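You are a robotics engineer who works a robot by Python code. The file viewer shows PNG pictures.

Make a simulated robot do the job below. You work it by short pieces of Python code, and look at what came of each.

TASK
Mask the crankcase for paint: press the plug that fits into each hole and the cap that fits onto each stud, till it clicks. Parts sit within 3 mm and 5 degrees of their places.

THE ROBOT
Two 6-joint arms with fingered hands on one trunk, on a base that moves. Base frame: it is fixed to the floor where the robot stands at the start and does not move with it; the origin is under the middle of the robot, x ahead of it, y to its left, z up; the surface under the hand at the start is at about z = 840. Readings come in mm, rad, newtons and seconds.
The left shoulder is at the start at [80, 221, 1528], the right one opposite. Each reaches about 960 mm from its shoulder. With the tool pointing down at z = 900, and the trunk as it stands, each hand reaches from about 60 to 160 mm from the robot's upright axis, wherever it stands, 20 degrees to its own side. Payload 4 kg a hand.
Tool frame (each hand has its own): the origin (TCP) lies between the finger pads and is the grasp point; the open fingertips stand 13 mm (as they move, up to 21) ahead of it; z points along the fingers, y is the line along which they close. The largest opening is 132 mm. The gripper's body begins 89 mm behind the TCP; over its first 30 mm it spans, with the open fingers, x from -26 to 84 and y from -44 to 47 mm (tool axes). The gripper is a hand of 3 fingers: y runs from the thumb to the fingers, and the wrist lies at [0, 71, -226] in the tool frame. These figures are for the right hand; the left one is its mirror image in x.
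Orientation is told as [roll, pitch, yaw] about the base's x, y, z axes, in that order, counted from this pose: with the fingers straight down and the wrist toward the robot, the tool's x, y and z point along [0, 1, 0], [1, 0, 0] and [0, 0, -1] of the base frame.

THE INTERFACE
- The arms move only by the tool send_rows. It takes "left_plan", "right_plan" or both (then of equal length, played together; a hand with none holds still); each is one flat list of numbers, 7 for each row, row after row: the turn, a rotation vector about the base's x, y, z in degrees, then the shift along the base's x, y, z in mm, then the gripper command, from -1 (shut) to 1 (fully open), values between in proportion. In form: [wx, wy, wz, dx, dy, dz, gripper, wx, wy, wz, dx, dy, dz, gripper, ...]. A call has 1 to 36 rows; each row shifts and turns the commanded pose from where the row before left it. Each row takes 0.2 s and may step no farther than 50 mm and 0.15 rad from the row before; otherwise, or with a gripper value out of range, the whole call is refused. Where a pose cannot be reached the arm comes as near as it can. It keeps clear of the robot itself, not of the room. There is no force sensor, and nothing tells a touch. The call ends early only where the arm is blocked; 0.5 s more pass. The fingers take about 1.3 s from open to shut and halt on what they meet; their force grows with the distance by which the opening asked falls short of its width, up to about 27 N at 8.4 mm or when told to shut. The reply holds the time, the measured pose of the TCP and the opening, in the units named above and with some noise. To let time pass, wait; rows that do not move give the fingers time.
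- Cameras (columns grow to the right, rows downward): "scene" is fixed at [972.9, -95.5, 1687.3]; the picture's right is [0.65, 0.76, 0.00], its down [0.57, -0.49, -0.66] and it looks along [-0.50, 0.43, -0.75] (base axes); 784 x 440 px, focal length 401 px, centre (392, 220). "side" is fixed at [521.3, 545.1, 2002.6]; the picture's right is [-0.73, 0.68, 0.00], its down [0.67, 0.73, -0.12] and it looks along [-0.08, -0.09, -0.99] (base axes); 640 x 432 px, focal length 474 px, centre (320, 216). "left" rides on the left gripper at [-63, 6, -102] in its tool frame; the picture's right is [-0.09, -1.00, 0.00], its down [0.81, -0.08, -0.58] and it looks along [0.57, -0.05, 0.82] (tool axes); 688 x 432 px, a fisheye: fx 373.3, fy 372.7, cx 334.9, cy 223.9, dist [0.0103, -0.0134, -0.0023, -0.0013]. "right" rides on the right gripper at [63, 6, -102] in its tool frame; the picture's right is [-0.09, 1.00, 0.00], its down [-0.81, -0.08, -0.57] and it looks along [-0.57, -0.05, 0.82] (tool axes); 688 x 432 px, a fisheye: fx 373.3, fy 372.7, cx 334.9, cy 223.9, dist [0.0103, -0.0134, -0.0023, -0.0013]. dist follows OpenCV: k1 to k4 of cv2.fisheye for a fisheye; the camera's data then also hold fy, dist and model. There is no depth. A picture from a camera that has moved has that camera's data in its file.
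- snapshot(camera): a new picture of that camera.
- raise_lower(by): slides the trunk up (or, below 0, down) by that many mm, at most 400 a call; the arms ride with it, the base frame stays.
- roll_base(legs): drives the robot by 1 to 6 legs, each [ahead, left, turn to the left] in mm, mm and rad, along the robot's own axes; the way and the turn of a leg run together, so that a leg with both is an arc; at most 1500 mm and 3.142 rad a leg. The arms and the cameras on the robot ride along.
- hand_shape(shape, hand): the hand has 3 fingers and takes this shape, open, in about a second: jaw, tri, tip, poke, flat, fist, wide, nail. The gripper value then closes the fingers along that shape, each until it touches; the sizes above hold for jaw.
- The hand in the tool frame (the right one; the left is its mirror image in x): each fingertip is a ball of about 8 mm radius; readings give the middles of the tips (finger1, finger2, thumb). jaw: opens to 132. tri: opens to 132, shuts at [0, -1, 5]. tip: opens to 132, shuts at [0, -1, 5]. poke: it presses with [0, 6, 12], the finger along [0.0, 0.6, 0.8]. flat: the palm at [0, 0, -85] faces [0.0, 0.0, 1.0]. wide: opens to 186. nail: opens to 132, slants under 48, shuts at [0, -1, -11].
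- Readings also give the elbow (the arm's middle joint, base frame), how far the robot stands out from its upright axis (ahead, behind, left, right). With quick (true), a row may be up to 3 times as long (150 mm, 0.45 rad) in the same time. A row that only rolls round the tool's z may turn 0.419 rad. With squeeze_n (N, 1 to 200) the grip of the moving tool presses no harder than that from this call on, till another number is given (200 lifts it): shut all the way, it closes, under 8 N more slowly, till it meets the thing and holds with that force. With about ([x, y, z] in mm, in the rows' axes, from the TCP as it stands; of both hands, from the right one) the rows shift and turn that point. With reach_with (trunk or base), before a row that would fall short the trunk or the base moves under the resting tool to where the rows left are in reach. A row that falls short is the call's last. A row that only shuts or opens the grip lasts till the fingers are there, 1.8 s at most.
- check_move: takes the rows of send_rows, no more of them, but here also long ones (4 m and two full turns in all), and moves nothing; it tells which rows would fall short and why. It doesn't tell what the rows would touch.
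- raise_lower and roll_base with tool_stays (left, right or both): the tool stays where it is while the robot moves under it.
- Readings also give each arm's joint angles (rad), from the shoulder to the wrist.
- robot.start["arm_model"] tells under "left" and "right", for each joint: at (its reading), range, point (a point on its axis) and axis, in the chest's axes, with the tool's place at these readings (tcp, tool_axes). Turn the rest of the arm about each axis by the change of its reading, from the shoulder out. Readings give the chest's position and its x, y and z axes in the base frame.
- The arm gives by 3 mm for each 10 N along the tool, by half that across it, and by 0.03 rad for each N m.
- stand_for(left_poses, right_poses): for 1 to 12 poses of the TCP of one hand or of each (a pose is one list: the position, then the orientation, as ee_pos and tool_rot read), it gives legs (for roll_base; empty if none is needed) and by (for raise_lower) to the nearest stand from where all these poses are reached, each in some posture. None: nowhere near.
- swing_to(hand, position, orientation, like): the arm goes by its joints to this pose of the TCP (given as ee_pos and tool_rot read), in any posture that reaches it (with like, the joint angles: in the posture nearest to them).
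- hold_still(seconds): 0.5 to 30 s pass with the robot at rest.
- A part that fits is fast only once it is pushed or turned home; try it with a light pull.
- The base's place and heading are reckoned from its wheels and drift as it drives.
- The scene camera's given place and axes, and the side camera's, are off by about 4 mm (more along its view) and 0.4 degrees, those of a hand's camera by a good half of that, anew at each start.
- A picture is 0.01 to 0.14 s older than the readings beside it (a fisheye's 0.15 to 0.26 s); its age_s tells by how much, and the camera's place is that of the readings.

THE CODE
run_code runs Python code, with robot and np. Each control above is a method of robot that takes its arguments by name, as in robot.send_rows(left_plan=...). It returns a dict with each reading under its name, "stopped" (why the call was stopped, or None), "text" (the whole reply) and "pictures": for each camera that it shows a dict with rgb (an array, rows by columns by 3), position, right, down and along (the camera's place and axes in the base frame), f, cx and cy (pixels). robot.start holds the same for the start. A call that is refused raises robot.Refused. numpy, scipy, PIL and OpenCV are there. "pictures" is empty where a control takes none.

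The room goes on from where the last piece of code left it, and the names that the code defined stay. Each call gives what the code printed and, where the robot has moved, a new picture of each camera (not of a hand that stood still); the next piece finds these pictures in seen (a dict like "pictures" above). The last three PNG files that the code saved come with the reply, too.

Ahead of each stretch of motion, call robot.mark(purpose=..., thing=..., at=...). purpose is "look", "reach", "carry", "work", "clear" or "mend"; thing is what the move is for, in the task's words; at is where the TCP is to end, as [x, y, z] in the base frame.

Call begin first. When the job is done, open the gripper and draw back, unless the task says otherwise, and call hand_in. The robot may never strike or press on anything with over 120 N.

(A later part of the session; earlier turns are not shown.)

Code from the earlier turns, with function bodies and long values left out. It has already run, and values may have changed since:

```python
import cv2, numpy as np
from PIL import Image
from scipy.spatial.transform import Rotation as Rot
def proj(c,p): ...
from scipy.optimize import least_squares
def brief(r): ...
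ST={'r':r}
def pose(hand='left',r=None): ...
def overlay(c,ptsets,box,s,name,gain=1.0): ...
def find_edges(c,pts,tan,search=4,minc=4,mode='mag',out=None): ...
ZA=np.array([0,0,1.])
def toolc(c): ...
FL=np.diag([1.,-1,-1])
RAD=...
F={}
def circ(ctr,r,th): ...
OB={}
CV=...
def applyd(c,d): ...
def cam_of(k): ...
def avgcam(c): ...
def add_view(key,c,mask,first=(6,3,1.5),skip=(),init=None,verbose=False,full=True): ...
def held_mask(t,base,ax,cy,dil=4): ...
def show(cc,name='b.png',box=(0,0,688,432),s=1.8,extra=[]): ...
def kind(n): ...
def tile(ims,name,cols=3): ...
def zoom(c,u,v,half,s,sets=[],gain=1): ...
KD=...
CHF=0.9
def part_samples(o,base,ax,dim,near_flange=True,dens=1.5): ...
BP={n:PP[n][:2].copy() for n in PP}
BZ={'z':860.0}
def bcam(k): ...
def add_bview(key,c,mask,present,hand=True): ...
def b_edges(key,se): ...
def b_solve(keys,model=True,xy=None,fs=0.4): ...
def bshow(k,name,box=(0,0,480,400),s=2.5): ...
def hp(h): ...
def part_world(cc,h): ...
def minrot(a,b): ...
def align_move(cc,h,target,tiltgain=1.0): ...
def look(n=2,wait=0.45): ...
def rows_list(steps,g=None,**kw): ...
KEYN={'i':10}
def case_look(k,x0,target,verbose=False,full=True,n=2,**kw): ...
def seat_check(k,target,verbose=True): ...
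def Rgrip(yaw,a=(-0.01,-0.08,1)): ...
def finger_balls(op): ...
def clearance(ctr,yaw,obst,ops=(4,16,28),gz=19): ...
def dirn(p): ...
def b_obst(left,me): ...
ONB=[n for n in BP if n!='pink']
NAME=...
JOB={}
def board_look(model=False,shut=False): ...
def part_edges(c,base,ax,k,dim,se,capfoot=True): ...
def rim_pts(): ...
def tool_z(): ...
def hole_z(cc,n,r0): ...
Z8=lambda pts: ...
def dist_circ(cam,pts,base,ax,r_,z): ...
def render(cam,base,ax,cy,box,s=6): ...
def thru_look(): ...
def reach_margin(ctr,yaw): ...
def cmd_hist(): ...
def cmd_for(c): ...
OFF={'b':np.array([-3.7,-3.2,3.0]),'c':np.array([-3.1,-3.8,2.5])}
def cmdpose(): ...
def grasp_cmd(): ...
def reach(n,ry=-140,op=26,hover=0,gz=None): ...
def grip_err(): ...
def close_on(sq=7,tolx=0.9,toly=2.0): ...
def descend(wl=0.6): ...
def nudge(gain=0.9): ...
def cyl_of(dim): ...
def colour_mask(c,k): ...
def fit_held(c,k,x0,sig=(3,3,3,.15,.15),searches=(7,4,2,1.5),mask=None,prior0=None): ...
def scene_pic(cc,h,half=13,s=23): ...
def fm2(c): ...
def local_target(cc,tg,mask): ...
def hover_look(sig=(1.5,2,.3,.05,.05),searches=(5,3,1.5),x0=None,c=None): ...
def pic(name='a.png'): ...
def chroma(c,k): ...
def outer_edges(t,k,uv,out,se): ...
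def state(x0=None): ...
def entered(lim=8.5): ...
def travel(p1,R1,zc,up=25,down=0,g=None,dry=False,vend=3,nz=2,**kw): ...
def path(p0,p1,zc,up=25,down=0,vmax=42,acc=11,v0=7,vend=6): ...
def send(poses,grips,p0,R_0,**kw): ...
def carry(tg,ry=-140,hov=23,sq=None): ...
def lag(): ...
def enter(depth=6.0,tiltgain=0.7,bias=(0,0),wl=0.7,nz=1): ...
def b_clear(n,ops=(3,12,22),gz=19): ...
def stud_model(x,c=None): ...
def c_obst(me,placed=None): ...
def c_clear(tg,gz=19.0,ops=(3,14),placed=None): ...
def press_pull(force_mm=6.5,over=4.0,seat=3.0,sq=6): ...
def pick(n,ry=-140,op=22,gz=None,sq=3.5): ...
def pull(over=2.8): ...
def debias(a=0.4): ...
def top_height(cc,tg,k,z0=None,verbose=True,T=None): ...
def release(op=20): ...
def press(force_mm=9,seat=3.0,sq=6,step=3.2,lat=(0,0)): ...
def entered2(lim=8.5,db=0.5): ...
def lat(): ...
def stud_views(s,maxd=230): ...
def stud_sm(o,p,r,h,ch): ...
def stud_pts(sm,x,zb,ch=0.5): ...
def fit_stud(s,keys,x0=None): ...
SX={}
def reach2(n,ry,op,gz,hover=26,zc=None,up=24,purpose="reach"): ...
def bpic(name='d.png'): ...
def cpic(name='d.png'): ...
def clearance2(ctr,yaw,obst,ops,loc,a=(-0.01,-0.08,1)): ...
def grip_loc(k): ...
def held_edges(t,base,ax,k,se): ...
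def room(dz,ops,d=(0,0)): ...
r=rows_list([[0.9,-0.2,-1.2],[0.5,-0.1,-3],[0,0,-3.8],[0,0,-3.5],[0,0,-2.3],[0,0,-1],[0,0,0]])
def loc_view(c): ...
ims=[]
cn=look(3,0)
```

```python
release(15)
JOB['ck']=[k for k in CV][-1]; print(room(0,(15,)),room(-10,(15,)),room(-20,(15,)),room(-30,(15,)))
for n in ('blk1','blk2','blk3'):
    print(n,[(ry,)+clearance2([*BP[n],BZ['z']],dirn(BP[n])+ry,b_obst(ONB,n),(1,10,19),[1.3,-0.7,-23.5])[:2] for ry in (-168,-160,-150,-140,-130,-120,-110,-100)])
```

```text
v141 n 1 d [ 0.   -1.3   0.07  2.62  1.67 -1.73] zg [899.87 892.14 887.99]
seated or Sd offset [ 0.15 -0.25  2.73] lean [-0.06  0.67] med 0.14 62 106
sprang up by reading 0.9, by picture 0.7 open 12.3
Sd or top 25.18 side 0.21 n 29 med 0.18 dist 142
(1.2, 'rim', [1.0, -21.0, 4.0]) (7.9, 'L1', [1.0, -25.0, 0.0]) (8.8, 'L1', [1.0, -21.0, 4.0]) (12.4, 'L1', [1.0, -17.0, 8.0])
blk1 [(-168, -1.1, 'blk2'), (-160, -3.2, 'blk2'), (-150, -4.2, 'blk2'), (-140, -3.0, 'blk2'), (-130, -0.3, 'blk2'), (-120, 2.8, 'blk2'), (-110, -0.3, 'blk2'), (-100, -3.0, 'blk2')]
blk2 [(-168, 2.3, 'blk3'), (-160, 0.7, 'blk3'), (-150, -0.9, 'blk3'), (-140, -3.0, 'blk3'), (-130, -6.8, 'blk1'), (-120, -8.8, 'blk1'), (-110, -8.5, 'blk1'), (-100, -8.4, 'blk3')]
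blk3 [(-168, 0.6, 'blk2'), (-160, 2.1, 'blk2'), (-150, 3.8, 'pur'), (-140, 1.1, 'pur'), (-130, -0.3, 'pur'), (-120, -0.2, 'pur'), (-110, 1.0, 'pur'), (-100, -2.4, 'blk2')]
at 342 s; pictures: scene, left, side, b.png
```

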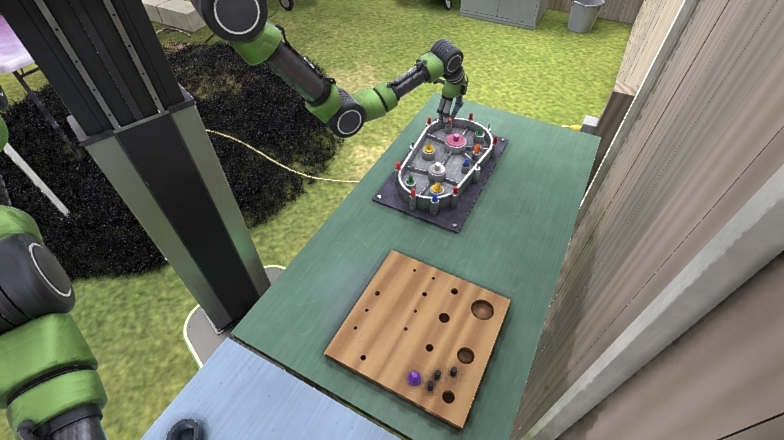

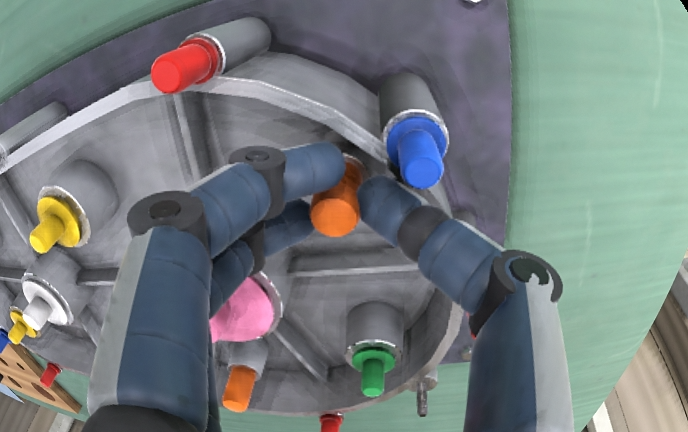

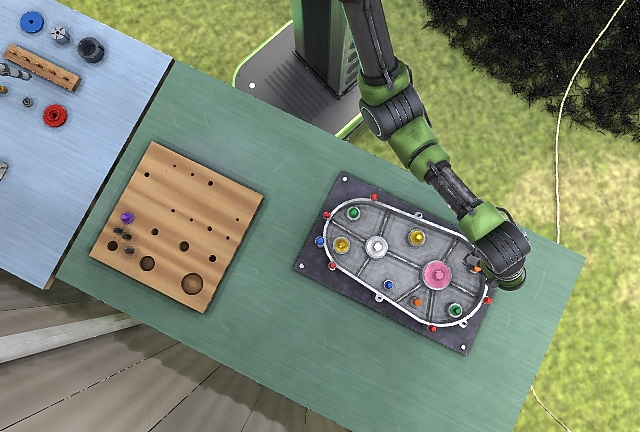

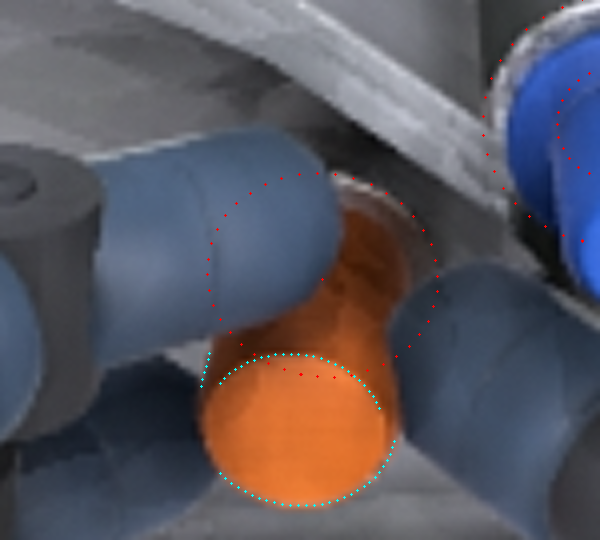

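```python
print(pose()[0]-cmdpose()[0], ST['r']['left_fingertips'])
print({n:np.round(BP[n],1).tolist() for n in ONB})
def bc(n,left,op,gz=23.5):
    out=[]
    for ry in range(-168,-99,6):
        o=b_obst(left,n); loc=[0.7,-1.8+0.08*(gz-9),-gz]
        out.append((ry,[clearance2([*BP[n],BZ['z']],dirn(BP[n])+ry,[q],(1,op/2,op),loc)[0] for q in o]))
    print(n,[q[0] for q in o],out)
bc('blk3',['blk2','pur'],15); bc('blk1',['blk2','blk3'],15); bc('blk2',['blk1','pur'],15); bc('blk2',['blk3','pur'],15)
```

```text
[-2.39 -5.2   2.51] [[-12.3, 7.5, 4.2], [12.3, 14.9, 4.8], [0.2, -14.6, 2.5]]
{'blk1': [824.7, 198.5], 'blk2': [807.6, 168.6], 'blk3': [813.6, 143.0], 'pur': [780.3, 131.0]}
blk3 ['blk2', 'pur'] [(-168, [1.2, 3.4]), (-162, [2.3, 5.2]), (-156, [3.4, 6.9]), (-150, [4.7, 5.0]), (-144, [6.0, 3.4]), (-138, [7.4, 2.1]), (-132, [8.8, 1.3]), (-126, [7.4, 0.9]), (-120, [5.5, 1.1]), (-114, [3.4, 1.7]), (-108, [1.2, 2.7]), (-102, [-1.1, 3.9])]
blk1 ['blk2', 'blk3'] [(-168, [-1.2, 24.4]), (-162, [-2.4, 22.3]), (-156, [-3.0, 20.5]), (-150, [-2.8, 18.9]), (-144, [-2.0, 17.5]), (-138, [-0.9, 16.5]), (-132, [0.5, 16.0]), (-126, [2.3, 16.1]), (-120, [3.6, 16.6]), (-114, [1.7, 17.7]), (-108, [0.2, 19.2]), (-102, [-0.9, 20.8])]
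blk2 ['blk1', 'pur'] [(-168, [12.4, 10.9]), (-162, [9.8, 10.1]), (-156, [7.1, 9.7]), (-150, [4.2, 9.8]), (-144, [1.1, 10.4]), (-138, [-2.1, 11.4]), (-132, [-5.2, 12.9]), (-126, [-7.1, 14.7]), (-120, [-7.5, 13.9]), (-114, [-7.8, 12.5]), (-108, [-7.1, 11.4]), (-102, [-6.0, 10.7])]
blk2 ['blk3', 'pur'] [(-168, [1.8, 10.9]), (-162, [0.6, 10.1]), (-156, [-0.5, 9.7]), (-150, [-1.5, 9.8]), (-144, [-2.6, 10.4]), (-138, [-4.0, 11.4]), (-132, [-5.1, 12.9]), (-126, [-6.6, 14.7]), (-120, [-8.1, 13.9]), (-114, [-8.4, 12.5]), (-108, [-8.4, 11.4]), (-102, [-7.5, 10.7])]
at 342 s; pictures: none, as the robot has not moved
```

```python
def grip_loc(k):
    yb={'or':-0.9,'blk':-1.8}.get(k,-1.8); gz={'or':22.5,'blk':22.5}.get(k,19.5)
    return np.array([0.5,yb+0.08*(gz-9),-gz])
robot.mark(purpose="clear",thing=NAME['or'],at=np.round(pose()[0]+[0,0,34],0).tolist())
cc=reach2('blk3',-149,op=15,gz=23.5,up=34); bpic(); print(ST['r']['left_opening'],ST['r']['left_fingertips'])
```

```text
rows 30 reading-cmd [-3.7  -3.    2.96] None
b142 d [-2.16 -0.53  1.67  1.87 -1.08 -1.7 ] med 0.26 ['blk1', 'blk2', 'blk3'] part in hand frame [  1.95   2.65 -50.96]
virt-cmd [-5.68 -2.8   4.35]
over the grasp by [-1.08  0.2  27.65]
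15.7 [[-11.4, 15.2, 5.3], [11.5, 16.1, 5.8], [-0.9, -16.3, 3.4]]
at 349 s; pictures: scene, left, side, d.png
```

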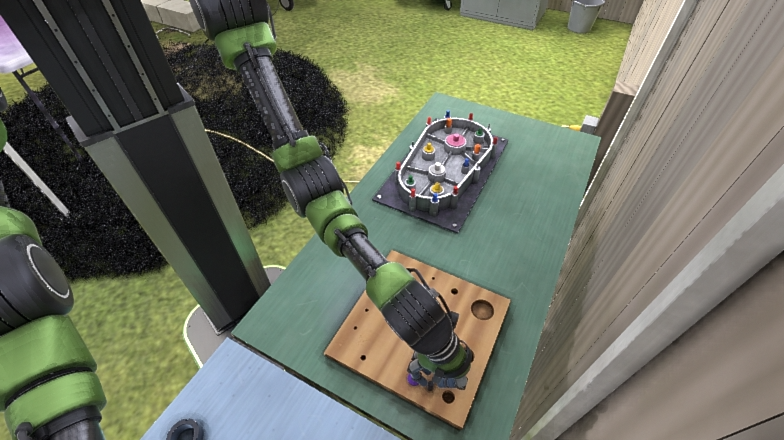

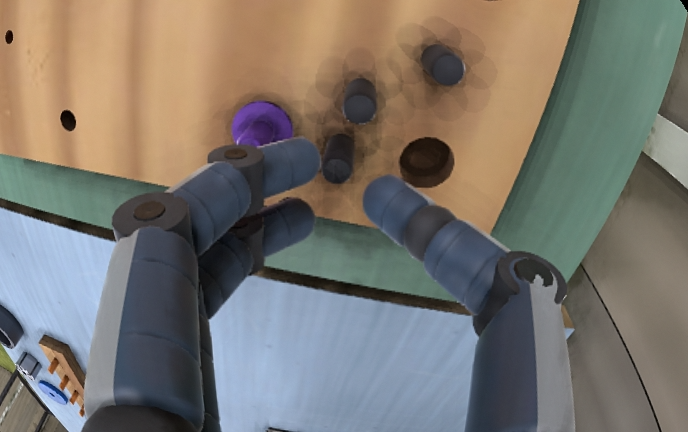

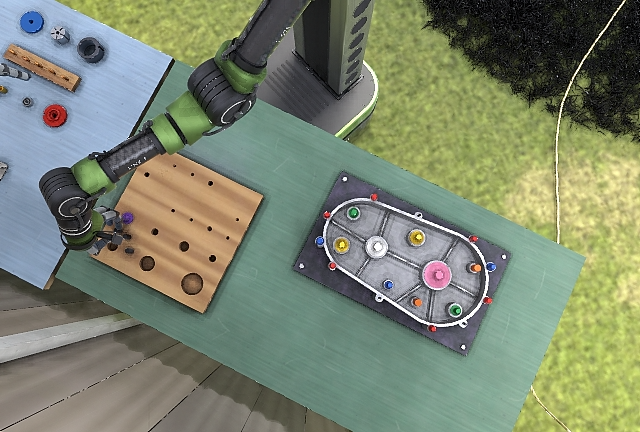

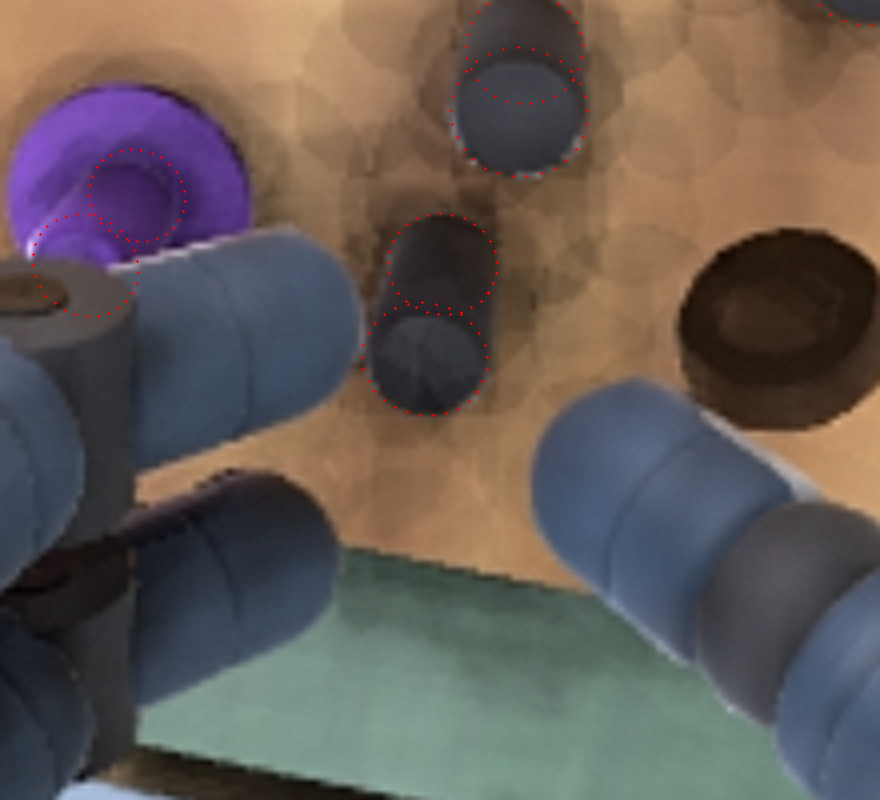

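```python
def descend(wl=0.6):
    lo=toolc(bcam(JOB['key']))[0]-cmdpose()[0]
    d=grasp_cmd()-wl*(lo-OFF['b'])-cmdpose()[0]; print('descend',d)
    rows_list([[d[0]*a,d[1]*a,d[2]*b] for a,b in zip([0.7,0.3,0,0,0,0],[0.1,0.2,0.25,0.24,0.15,0.06])]+[[0,0,0]])
    cc=board_look(); print('virt-cmd',toolc(cc)[0]-cmdpose()[0])
descend(0.75); bpic(); print(grip_err())
```

```text
descend [  1.07  -0.59 -27.24]
b143 d [-0.8  -0.96  2.19  2.42 -2.31 -1.54] med 0.32 ['blk1', 'blk2', 'blk3'] part in hand frame [  1.39   0.45 -25.34]
virt-cmd [-6.61 -2.62  5.86]
(array([  1.39,   0.45, -25.34]), array([ 0.89,  1.09, -1.84]))
at 351 s; pictures: scene, left, side, d.png
```

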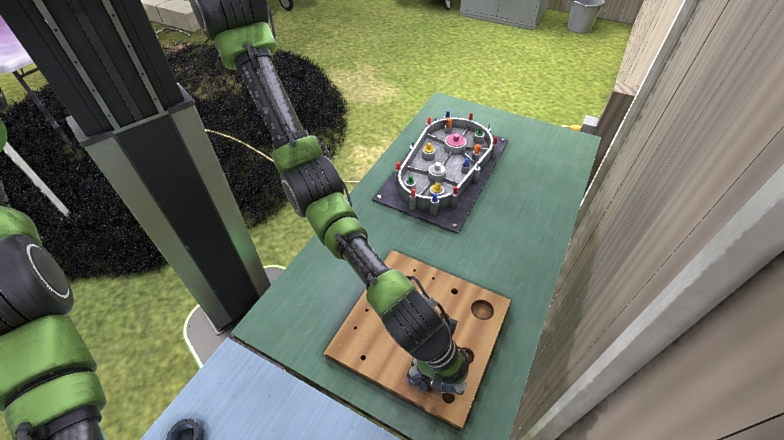

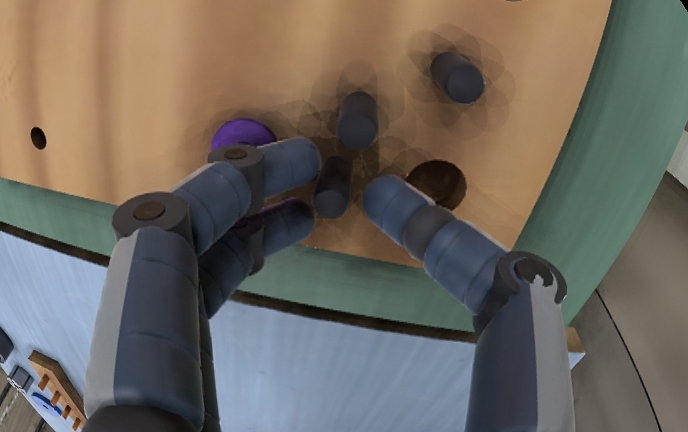

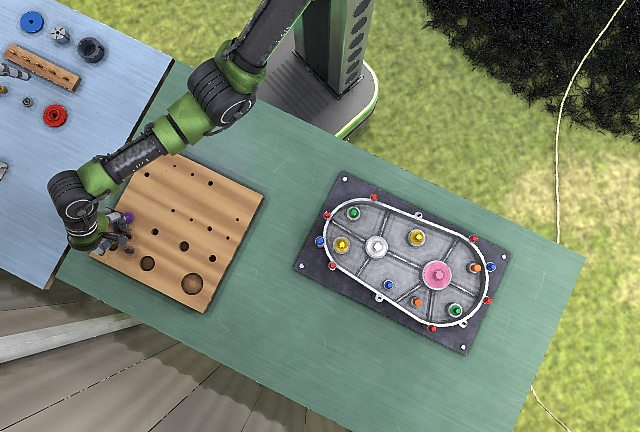

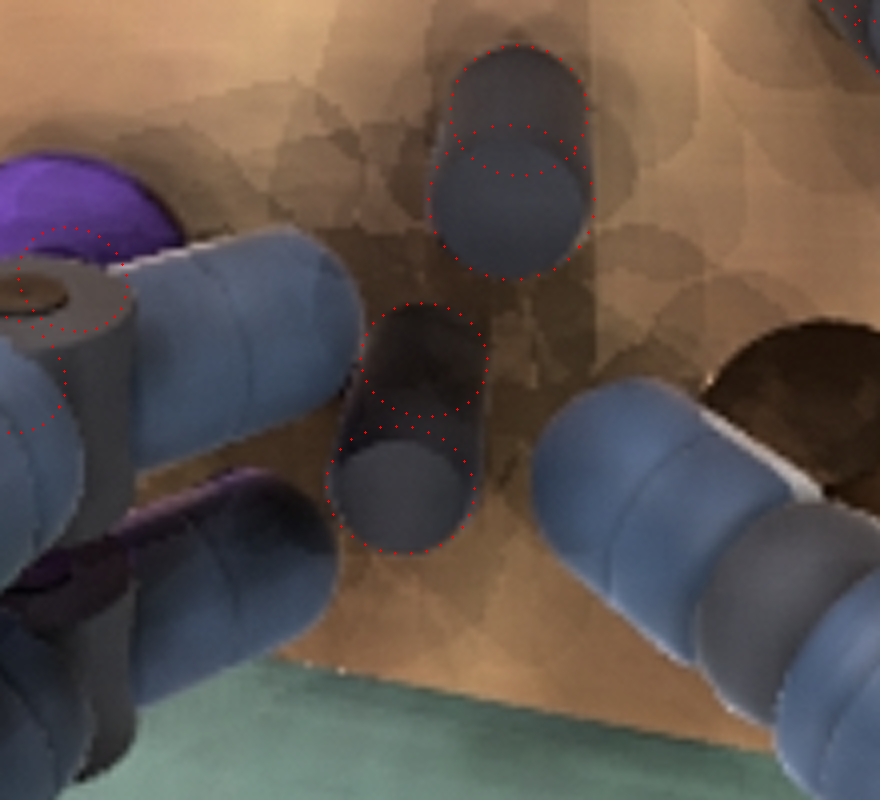

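```python
loc,e=grip_err(); R=toolc(bcam(JOB['key']))[1]; d=R@FL@e; d[:2]*=0.7; print(d)
rows_list([list(d*0.6),list(d*0.4),[0,0,0]]); cc=board_look(); loc,e=grip_err(); print(loc,e)
def fit_blk(c,x0,sig=(2,2,0.3,.06,.06),searches=(5,3,1.5),prior0=None):
    return fit_held(c,'blk',x0,sig=sig,searches=searches,prior0=prior0)
def close_cap(sq=3.2):
    loc,e=grip_err(); R=toolc(bcam(JOB['key']))[1]
    r=rows_list([[0,0,0,0,0,0,-1]],squeeze_n=sq); brief(r)
    c=look(4,0.3); up=FL@R.T@ZA; x0=np.r_[loc,up[:2]/up[2]]; JOB['x_pick']=x0; JOB['cpick']=c
    h=fit_blk(c,x0); hp(h); JOB['h0']=h
    tile([overlay(h['t'],[],(295,140,375,235),7,None,2.0),overlay(h['t'],[h['pts'],h['m']],(295,140,375,235),7,None,2.0)],'a.png',2)
    return h
if abs(e[0])<0.9 and abs(e[1])<1.4: h=close_cap()
```

```text
[ 0.86 -0.25 -1.94]
b144 d [-2.42 -0.41  1.42  2.85 -0.33 -1.72] med 0.40 ['blk1', 'blk2', 'blk3'] part in hand frame [  1.33  -0.52 -21.51]
[  1.33  -0.52 -21.51] [0.83 0.12 1.99]
t 352.5 stopped None L [818.8, 144.7, 878.9] [-0.007, -0.089, -2.676] open 3.3 tips [[-12.0, 8.4, 5.0], [11.3, 8.1, 4.8], [-0.1, -9.5, 2.7]]
held [  0.51   0.03 -21.51] tilt [-1.16 -3.71] med 0.19 frac 0.50 sd [0.43 0.25 0.29] [0.98 0.71]
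at 353 s; pictures: scene, left, side, a.png
```

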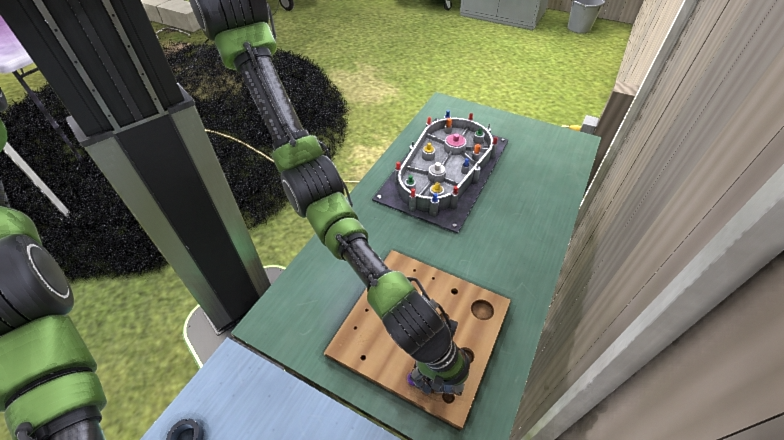

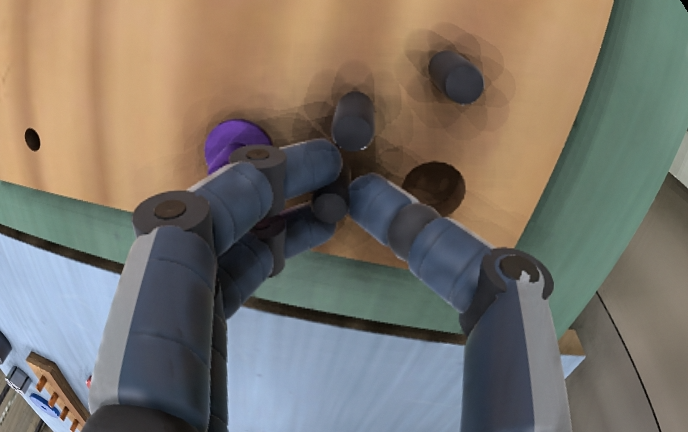

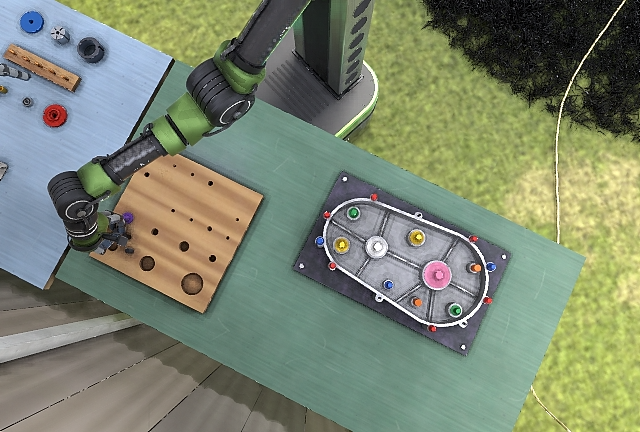

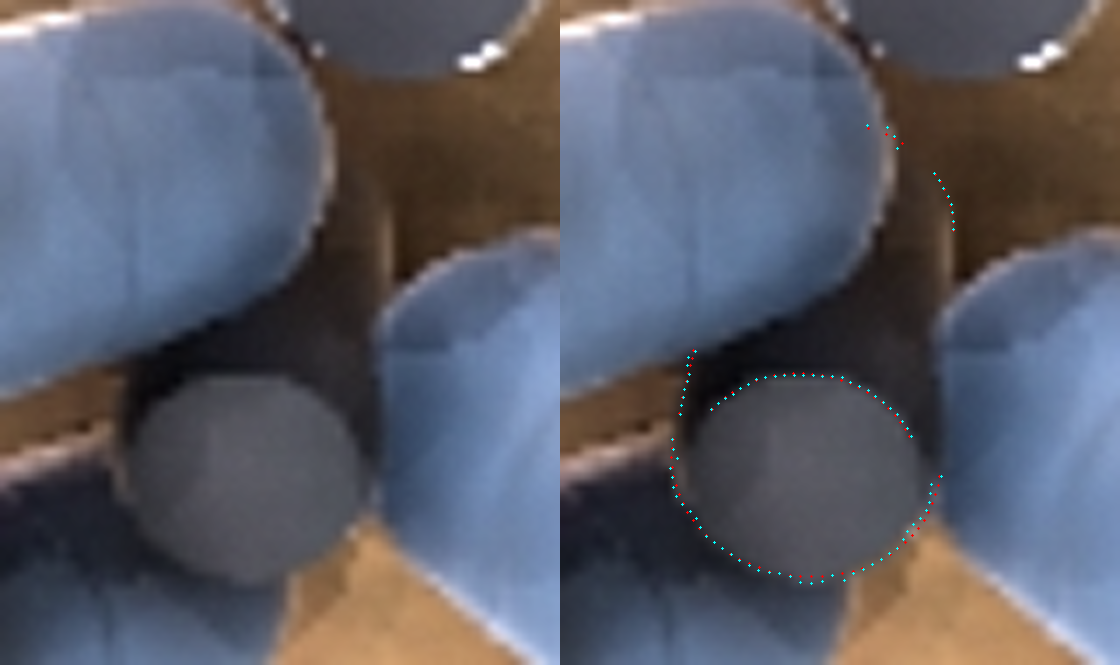

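```python
def carry(tg,ry=-140,hov=23,sq=None,up=20,down=10):
    h=JOB['h0']; JOB['tg']=tg; a=np.r_[0.5*JOB['x_pick'][3:]+0.5*h['x'][3:],1]; R=Rgrip(dirn(F[tg])+ry,a)
    ps=F[tg]+[0,0,3.0]-R@FL@h['x'][:3]; JOB['sq']=sq
    robot.mark(purpose="carry",thing=NAME[JOB['k']],at=np.round(ps,0).tolist())
    travel(ps-OFF['c']+[0,0,hov-3],R,max(972,ps[2]+hov+22),up=up,down=down)
    brief(ST['r'])
def cpic(name='d.png',gain=1.6):
    cc=cam_of(JOB['ck']); h=JOB['h']; tg=JOB['tg']; x=np.r_[JOB['T'][:2],SX[tg][2:]]
    sp,_=stud_pts(stud_sm(cc['position'],JOB['T'],x[2],x[3],.5),x,JOB['T'][2])
    i1=overlay(cc,[],(295,115,375,235),5,None,gain)
    i2=overlay(cc,[np.vstack([circ(JOB['T'],RAD[tg][1],np.linspace(0,6.28,50)),sp]),proj(h['t'],h['pts'])],(295,115,375,235),5,None,gain)
    im=np.hstack([i1,i2,scene_pic(cc,h,half=15,s=20)]); Image.fromarray(im).save(name)
carry('Sb',-145,hov=31.5,up=42)
cc,h=hover_look(sig=(2,2,.3,.05,.05),searches=(5,3,1.5)); cpic()
```

```text
rows 26 reading-cmd [-4.88 -2.48  5.19] None
t 358.6 stopped None L [462.1, 679.8, 955.8] [-0.012, -0.08, -1.518] open 2.8 tips [[-12.0, 8.4, 5.0], [11.3, 8.1, 4.8], [-0.1, -9.5, 2.7]]
held [  0.48   0.41 -21.49] tilt [-0.58 -5.11] med 0.23 frac 0.46 sd [0.48 0.26 0.29] [1.05 0.74]
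v145 n 3 d [ 0.46 -1.8  -0.37  3.27  1.19 -1.19] zg [899.86 892.14 887.99]
virt-cmd [-4.89 -3.62  4.7 ] local target [-0.11  0.03  0.  ] 30 part-target [-1.19  1.14 33.99] lean [ 0.26 -0.85] ['Hy2', 'Sb', 'Se']
at 359 s; pictures: scene, left, side, d.png
```

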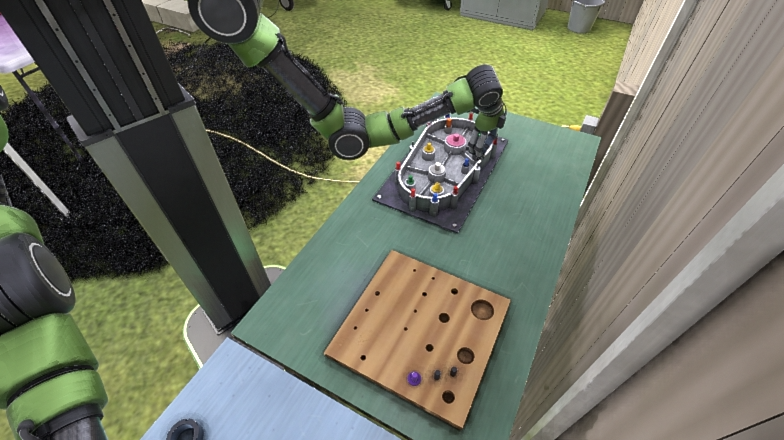

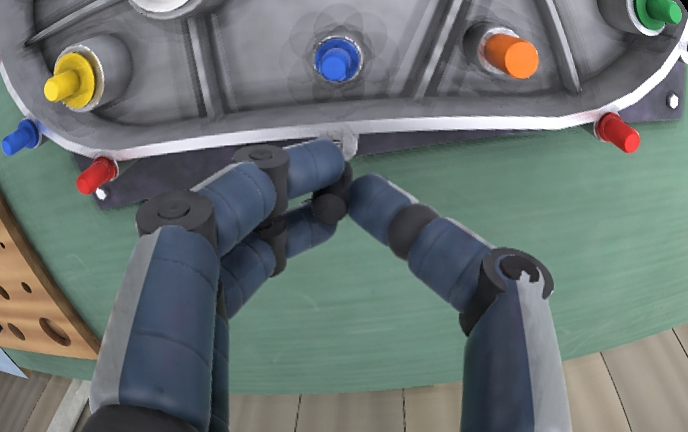

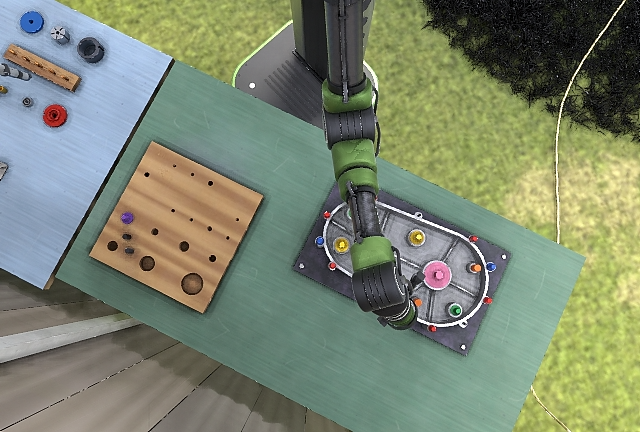

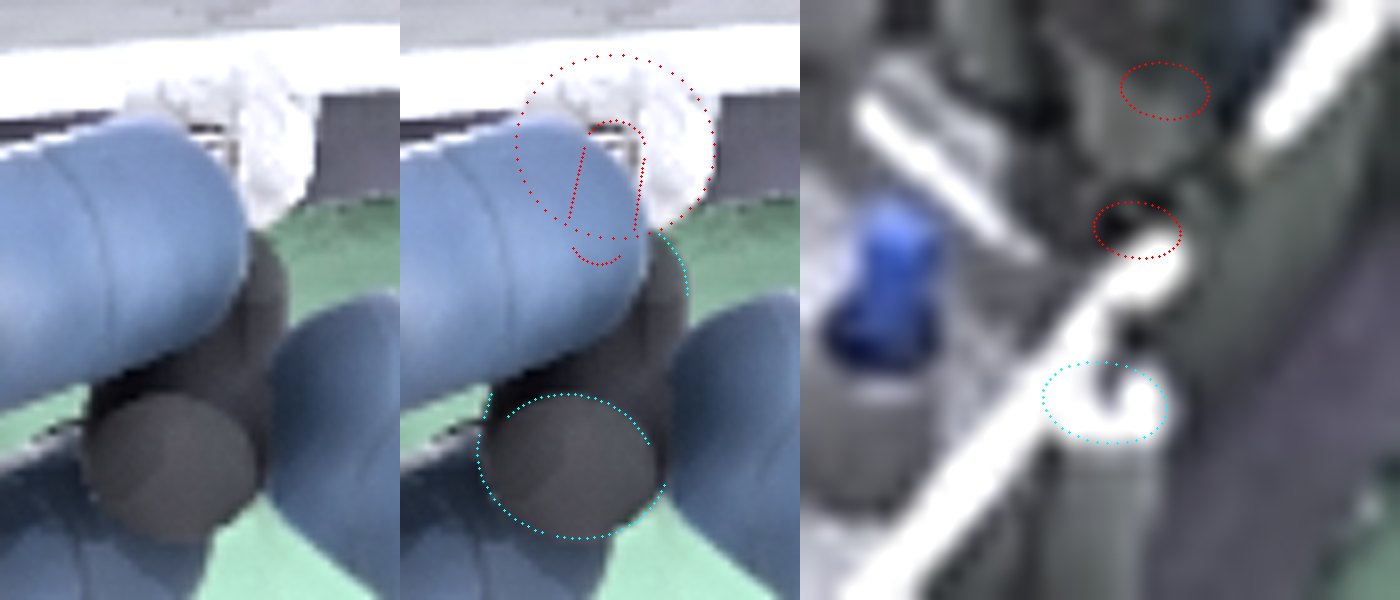

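```python
def tbias(a=0.6):
    R=toolc(cam_of(JOB['ck']))[1]; return tuple((R[:,0]*a)[:2])
def lower(depth,wl=0.8,bias=0.6,tiltgain=0.5,fz=(0.25,0.35,0.27,0.13),fx=(0.65,0.35,0,0)):
    cc=cam_of(JOB['ck']); h=JOB['h']; b=tbias(bias); tgt=JOB['T']+[b[0],b[1],depth]
    JOB['z0']=0.5*(pose()[0][2]+toolc(cc)[0][2])-cmdpose()[0][2]+0.3
    d,dR=align_move(cc,h,tgt,tiltgain); w=np.degrees(Rot.from_matrix(dR).as_rotvec())
    if np.linalg.norm(w)<1.2: d,dR=align_move(cc,h,tgt,0); w=w*0
    lo=toolc(cc)[0]-cmdpose()[0]; d[:2]+=(1-wl)*(lo-OFF['c'])[:2]; print('lower',d,w)
    r=rows_list([[*(w*a),d[0]*a,d[1]*a,d[2]*b_] for a,b_ in zip(fx,fz)]+[[0,0,0]])
    print('lag',round(lag(),2),r['stopped'],'open',r['left_opening'],r['left_fingertips'])
lower(26.3,wl=0.75)
cc,h=hover_look(sig=(2,2,.3,.05,.05),searches=(4,2,1.5),x0=JOB['h']['x']); cpic(); print(tbias())
```

```text
lower [ 1.46 -0.92 -7.69] [-0. -0.  0.]
lag -1.26 None open 2.8 [[-12.0, 8.4, 5.0], [11.3, 8.1, 4.8], [-0.1, -9.5, 2.7]]
held [  0.48   0.37 -21.49] tilt [-0.61 -4.95] med 0.21 frac 0.46 sd [0.44 0.25 0.29] [0.98 0.72]
v146 n 5 d [ 0.89 -2.04  0.88  1.44  0.37 -1.91] zg [899.87 892.15 888.  ]
virt-cmd [-4.48 -4.52  4.29] local target [0.17 0.   0.  ] 33 part-target [ 0.46 -0.79 25.9 ] lean [ 0.12 -0.52] ['Hy2', 'Hg1', 'Hb_in', 'Sb', 'Se']
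(np.float64(0.5992775998711), np.float64(0.02849786552657231))
at 360 s; pictures: scene, left, side, d.png
```

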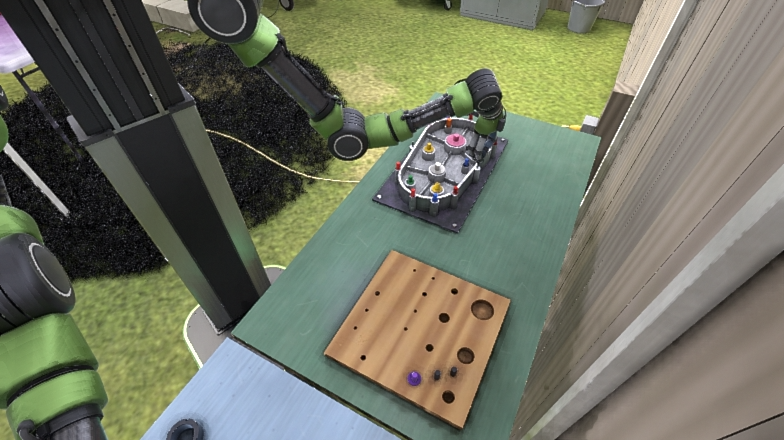

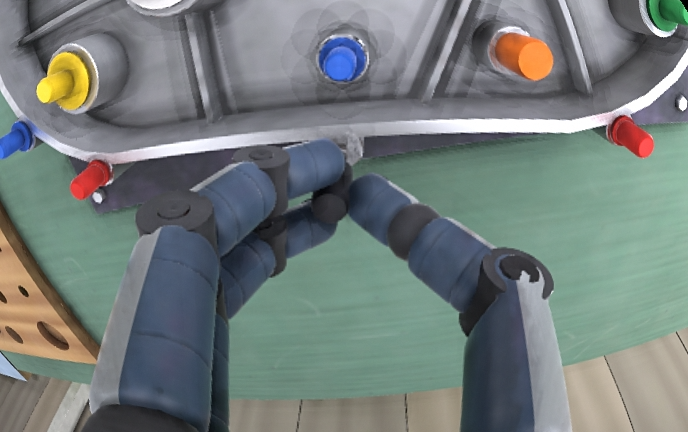

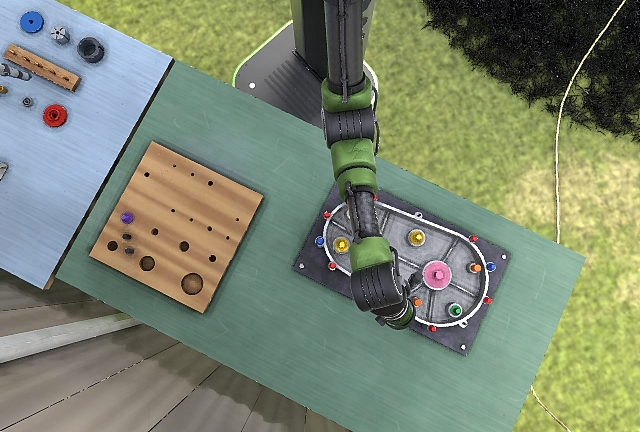

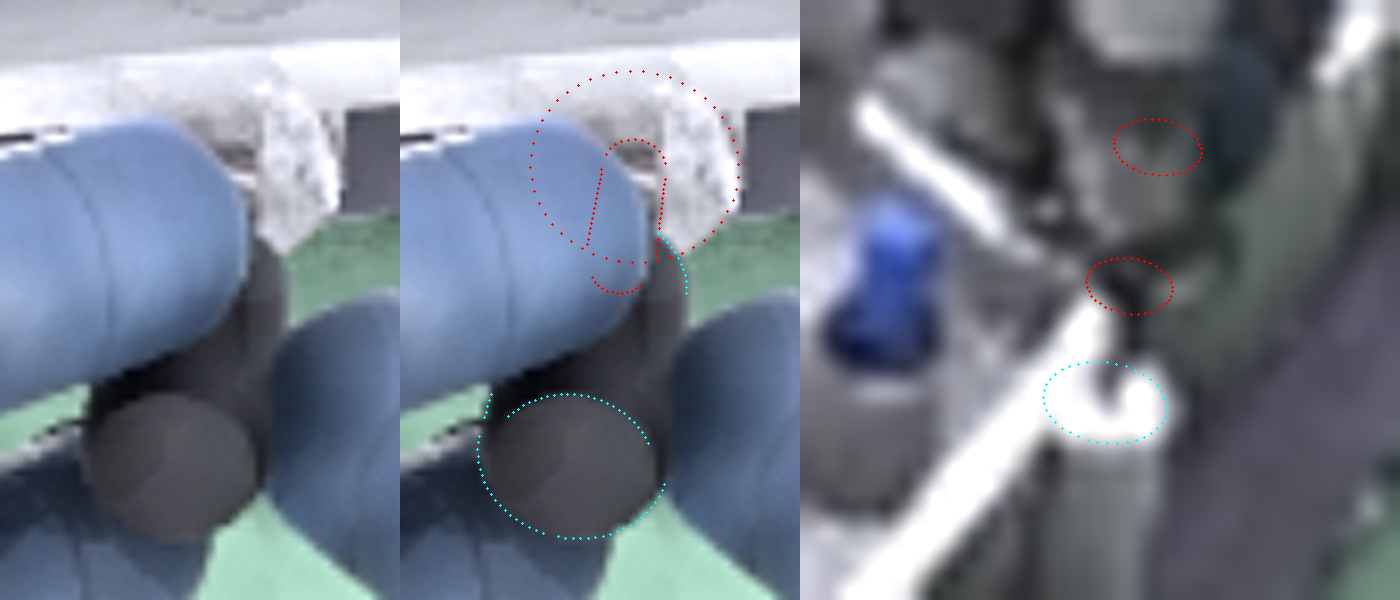

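```python
r=rows_list([[0.1,0.3,-1.8],[0,0.1,-2.4],[0,0,-2.4],[0,0,-1.8],[0,0,0]]); print('lag',lag(),r['left_fingertips'])
cc,h=hover_look(sig=(2,2,1.0,.06,.06),searches=(6,4,2,1.5),x0=JOB['h']['x']); cpic()
```

```text
lag -1.8628331393248798 [[-12.0, 8.4, 5.0], [11.3, 8.1, 4.8], [-0.1, -9.5, 2.7]]
held [  0.21   0.5  -21.37] tilt [-0.15 -5.68] med 0.20 frac 0.44 sd [0.63 0.28 0.76] [1.03 0.77]
v147 n 5 d [ 0.74 -1.92  0.1   2.83  0.44 -1.73] zg [899.89 892.17 888.  ]
virt-cmd [-5.27 -5.57  4.09] local target [-0.16  0.21  0.  ] 22 part-target [-0.15 -1.53 17.39] lean [ 0.63 -1.35] ['Hy2', 'Hg1', 'Hb_in', 'Sb', 'Se']
at 361 s; pictures: scene, left, side, d.png
```

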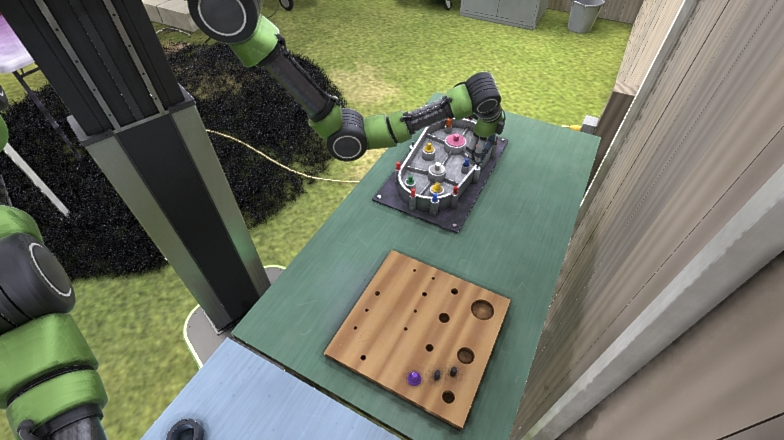

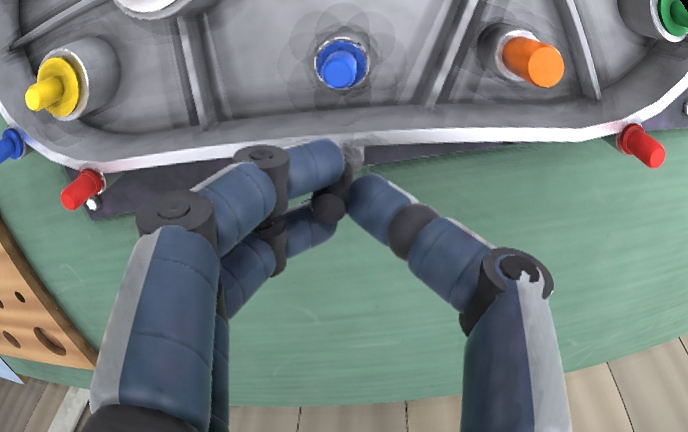

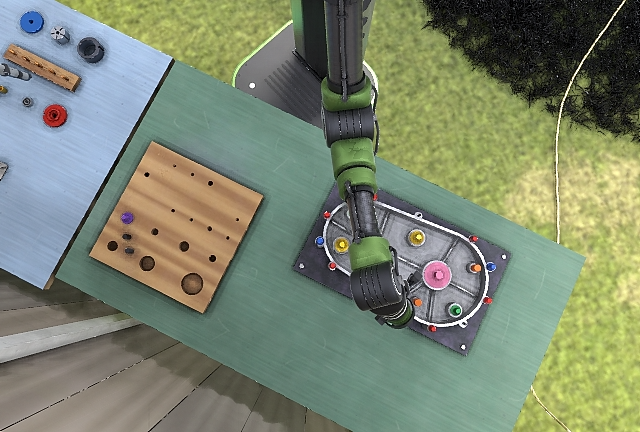

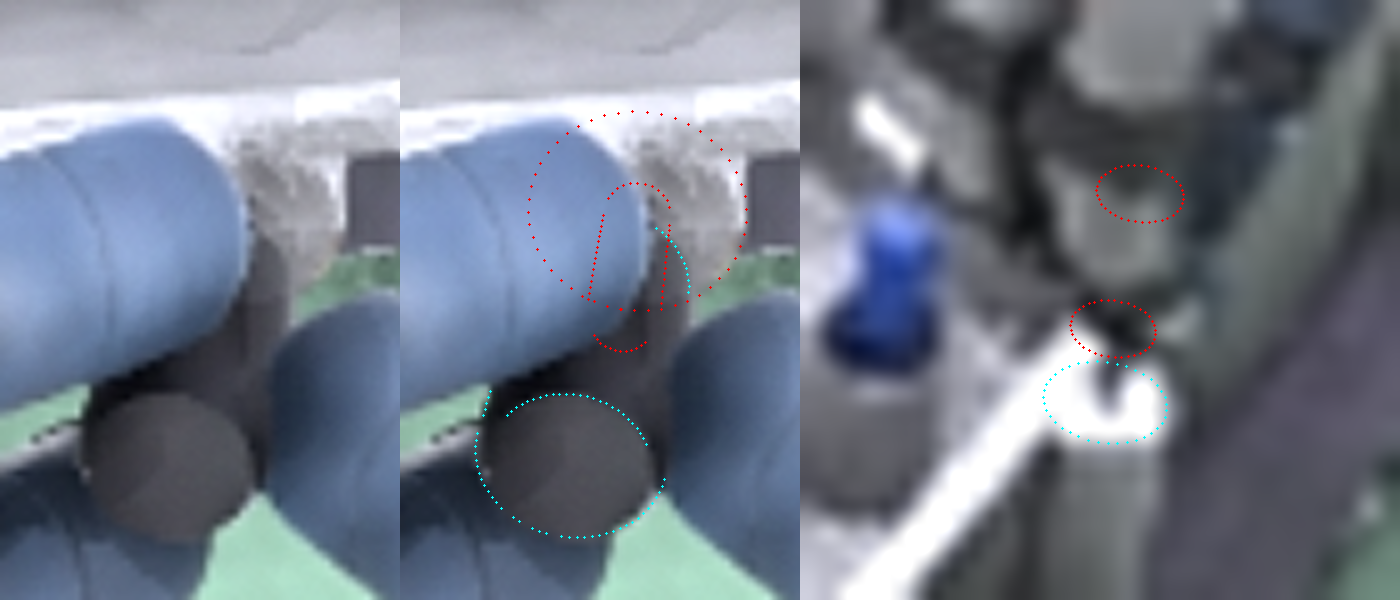

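```python
def heights(tg,k):
    ims=[]; out=[]
    for nm,c_ in (('press',JOB['cb']),('pull',JOB['cq'])):
        cc=dict(loc_view(c_)); z=top_height(cc,tg,k,z0=25); out.append(z)
        ims.append(zoom(cc,332,190,45,5.5,[circ(F[tg]+[0,0,z or 25],KD[k][1],np.linspace(0,6.28,40)),circ(F[tg],RAD[tg][1],np.linspace(0,6.28,40))],1.7))
    tile(ims,'b.png',2); return out
if press(9,seat=2.5,sq=5.5,lat=(0.3,0.9)):
    pull(3.0); heights('Sb','blk')
```

```text
v148 n 3 d [ 0.09 -1.79 -0.41  2.48  1.57 -2.72] zg [899.89 892.17 888.  ]
PRESS to go was 14.9, hand moved [  0.54   2.32 -19.92] lag 4.0 None 2.6 [[-12.0, 8.4, 5.0], [11.9, 6.5, 3.9], [-0.1, -8.8, 2.7]]
v149 n 2 d [ 0.57 -2.41 -0.16  2.16  1.01 -2.03] zg [899.89 892.17 888.  ]
PULL hand moved [-0.13  0.18  2.48] by reading 2.3 lag -0.5 None [[-12.0, 8.4, 5.0], [11.7, 6.7, 4.7], [0.2, -9.5, 4.4]]
CHECK
v150 n 3 d [ 0.09 -1.79 -0.41  2.48  1.57 -2.72] zg [899.89 892.17 888.  ]
Sb too few
v151 n 2 d [ 0.57 -2.41 -0.16  2.16  1.01 -2.03] zg [899.89 892.17 888.  ]
Sb too few
at 364 s; pictures: scene, left, side, c.png, b.png
```

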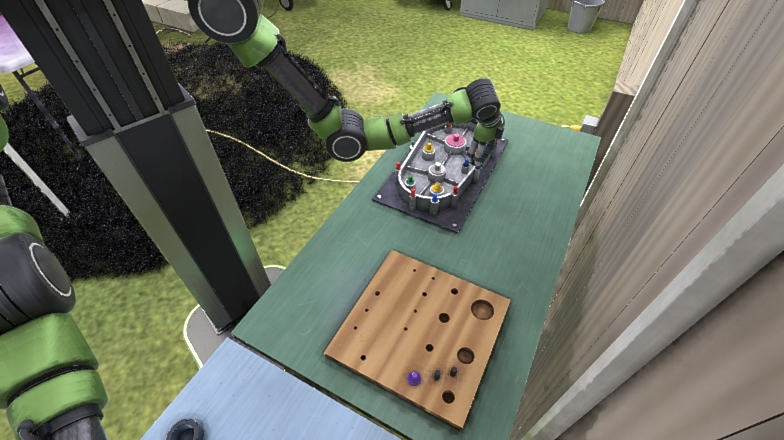

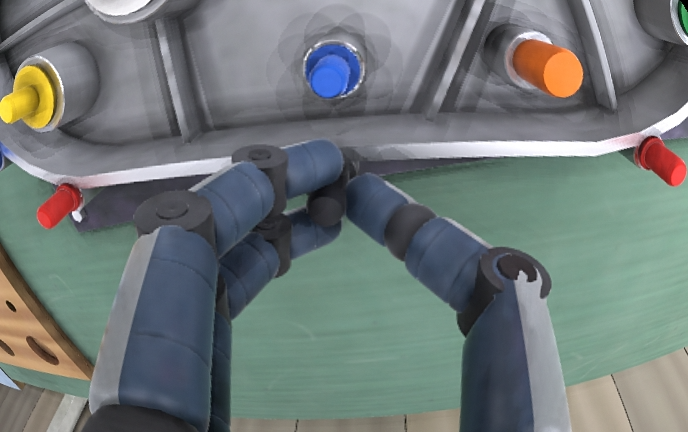

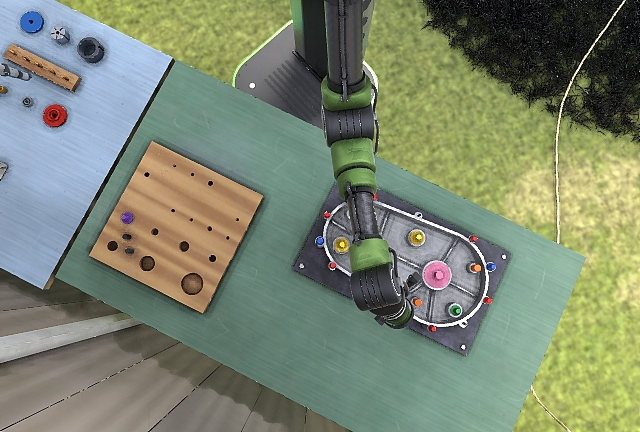

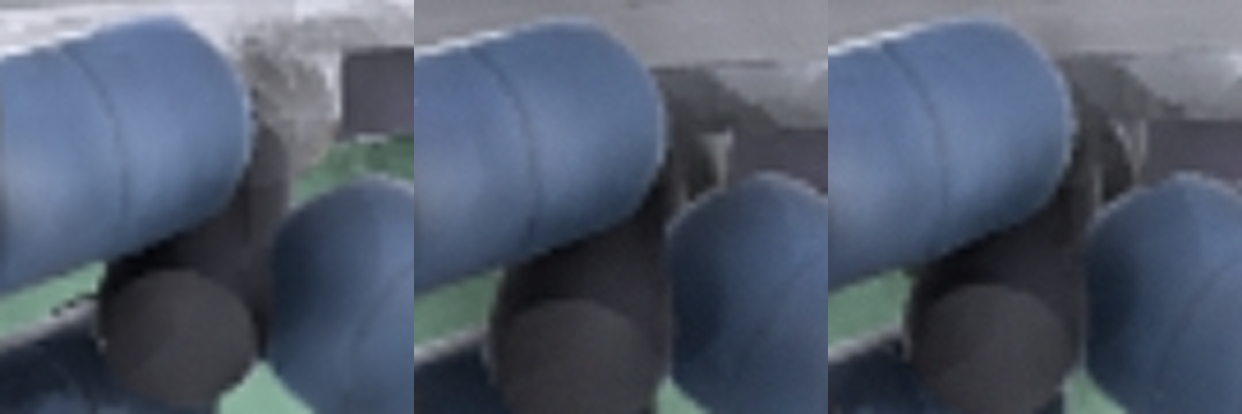

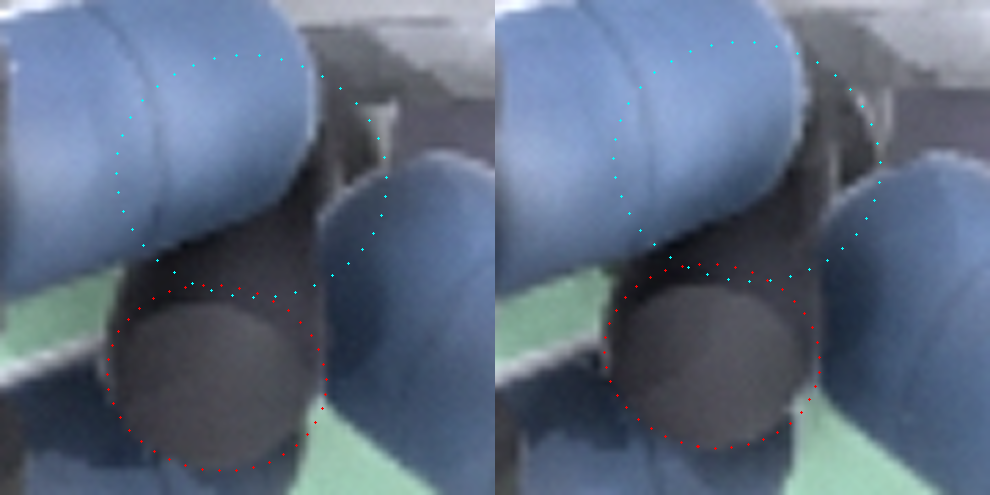

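```python
def cap_top(cc,tg,k,z0=25.8,verbose=True):
    c=dict(cc); c.pop('mask',None); r_=KD[k][1]; T=F[tg]
    o=np.array(c['position']); ph=np.arctan2(*(o-T)[[1,0]]); u=np.array([-np.sin(ph),np.cos(ph),0]); x=np.array([0,z0])
    th=np.r_[ph+np.linspace(-0.9,0.9,24),ph+np.pi+np.linspace(-1.2,1.2,24)]; near=np.arange(48)<24
    def P(y):
        rr=np.where(near,r_-CHF,r_); return T+u*y[0]+np.stack([rr*np.cos(th),rr*np.sin(th),y[1]-np.where(near,0,CHF)],1)
    tan=np.stack([-np.sin(th),np.cos(th),0*th],1)
    for se in (5,3,1.5):
        m,nr,ok,mk=find_edges(c,P(x),tan,se,minc=2.0)
        res=least_squares(lambda y:((proj(c,P(y))-m)*nr).sum(1)[ok],x,loss='cauchy',f_scale=.4); x=res.x
    if verbose: print(tg,k,'cap top %.2f side %.2f n %d med %.2f'%(x[1],x[0],ok.sum(),np.median(np.abs(res.fun))),'hand',toolc(cc)[0])
    return x[1],P(x)
def cap_views(lst,name='b.png'):
    ims=[]; zs=[]
    for cc in lst:
        z,pts=cap_top(cc,JOB['tg'],JOB['k']); zs.append(z); ims.append(zoom(cc,332,192,45,4.5,[pts,circ(F[JOB['tg']],RAD[JOB['tg']][1],np.linspace(0,6.28,40))],1.8))
    tile(ims,name,len(ims)); return zs
cp,cq=loc_view(JOB['cb']),loc_view(JOB['cq'])
r=rows_list([[0,0,1.5],[0,0,1.0],[0,0,0]]); JOB['zq']=pose()[0][2]
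cn=loc_view(look(3,0.3)); JOB['pq']=toolc(cn)[0]; print('virt-cmd',toolc(cn)[0]-cmdpose()[0],r['left_fingertips'])
cap_views([cp,cq,cn]); print(cap_top(JOB['crel'],'Sd','or')[0] if JOB.get('crel') else '')
```

```text
v152 n 3 d [ 0.09 -1.79 -0.41  2.48  1.57 -2.72] zg [899.89 892.17 888.  ]
v153 n 2 d [ 0.57 -2.41 -0.16  2.16  1.01 -2.03] zg [899.89 892.17 888.  ]
v154 n 3 d [ 0.02 -1.85 -0.15  1.71  1.5  -2.37] zg [899.89 892.17 888.  ]
virt-cmd [-4.82 -4.05 -0.29] [[-12.5, 7.5, 5.0], [11.7, 6.7, 4.7], [-0.2, -9.1, 2.7]]
Sb blk cap top 25.59 side 0.40 n 47 med 0.18 hand [463.82 678.51 918.7 ]
Sb blk cap top 25.84 side 0.22 n 48 med 0.23 hand [463.69 678.69 921.17]
Sb blk cap top 25.65 side 0.42 n 47 med 0.20 hand [464.03 678.61 921.31]
at 365 s; pictures: scene, side, b.png
```

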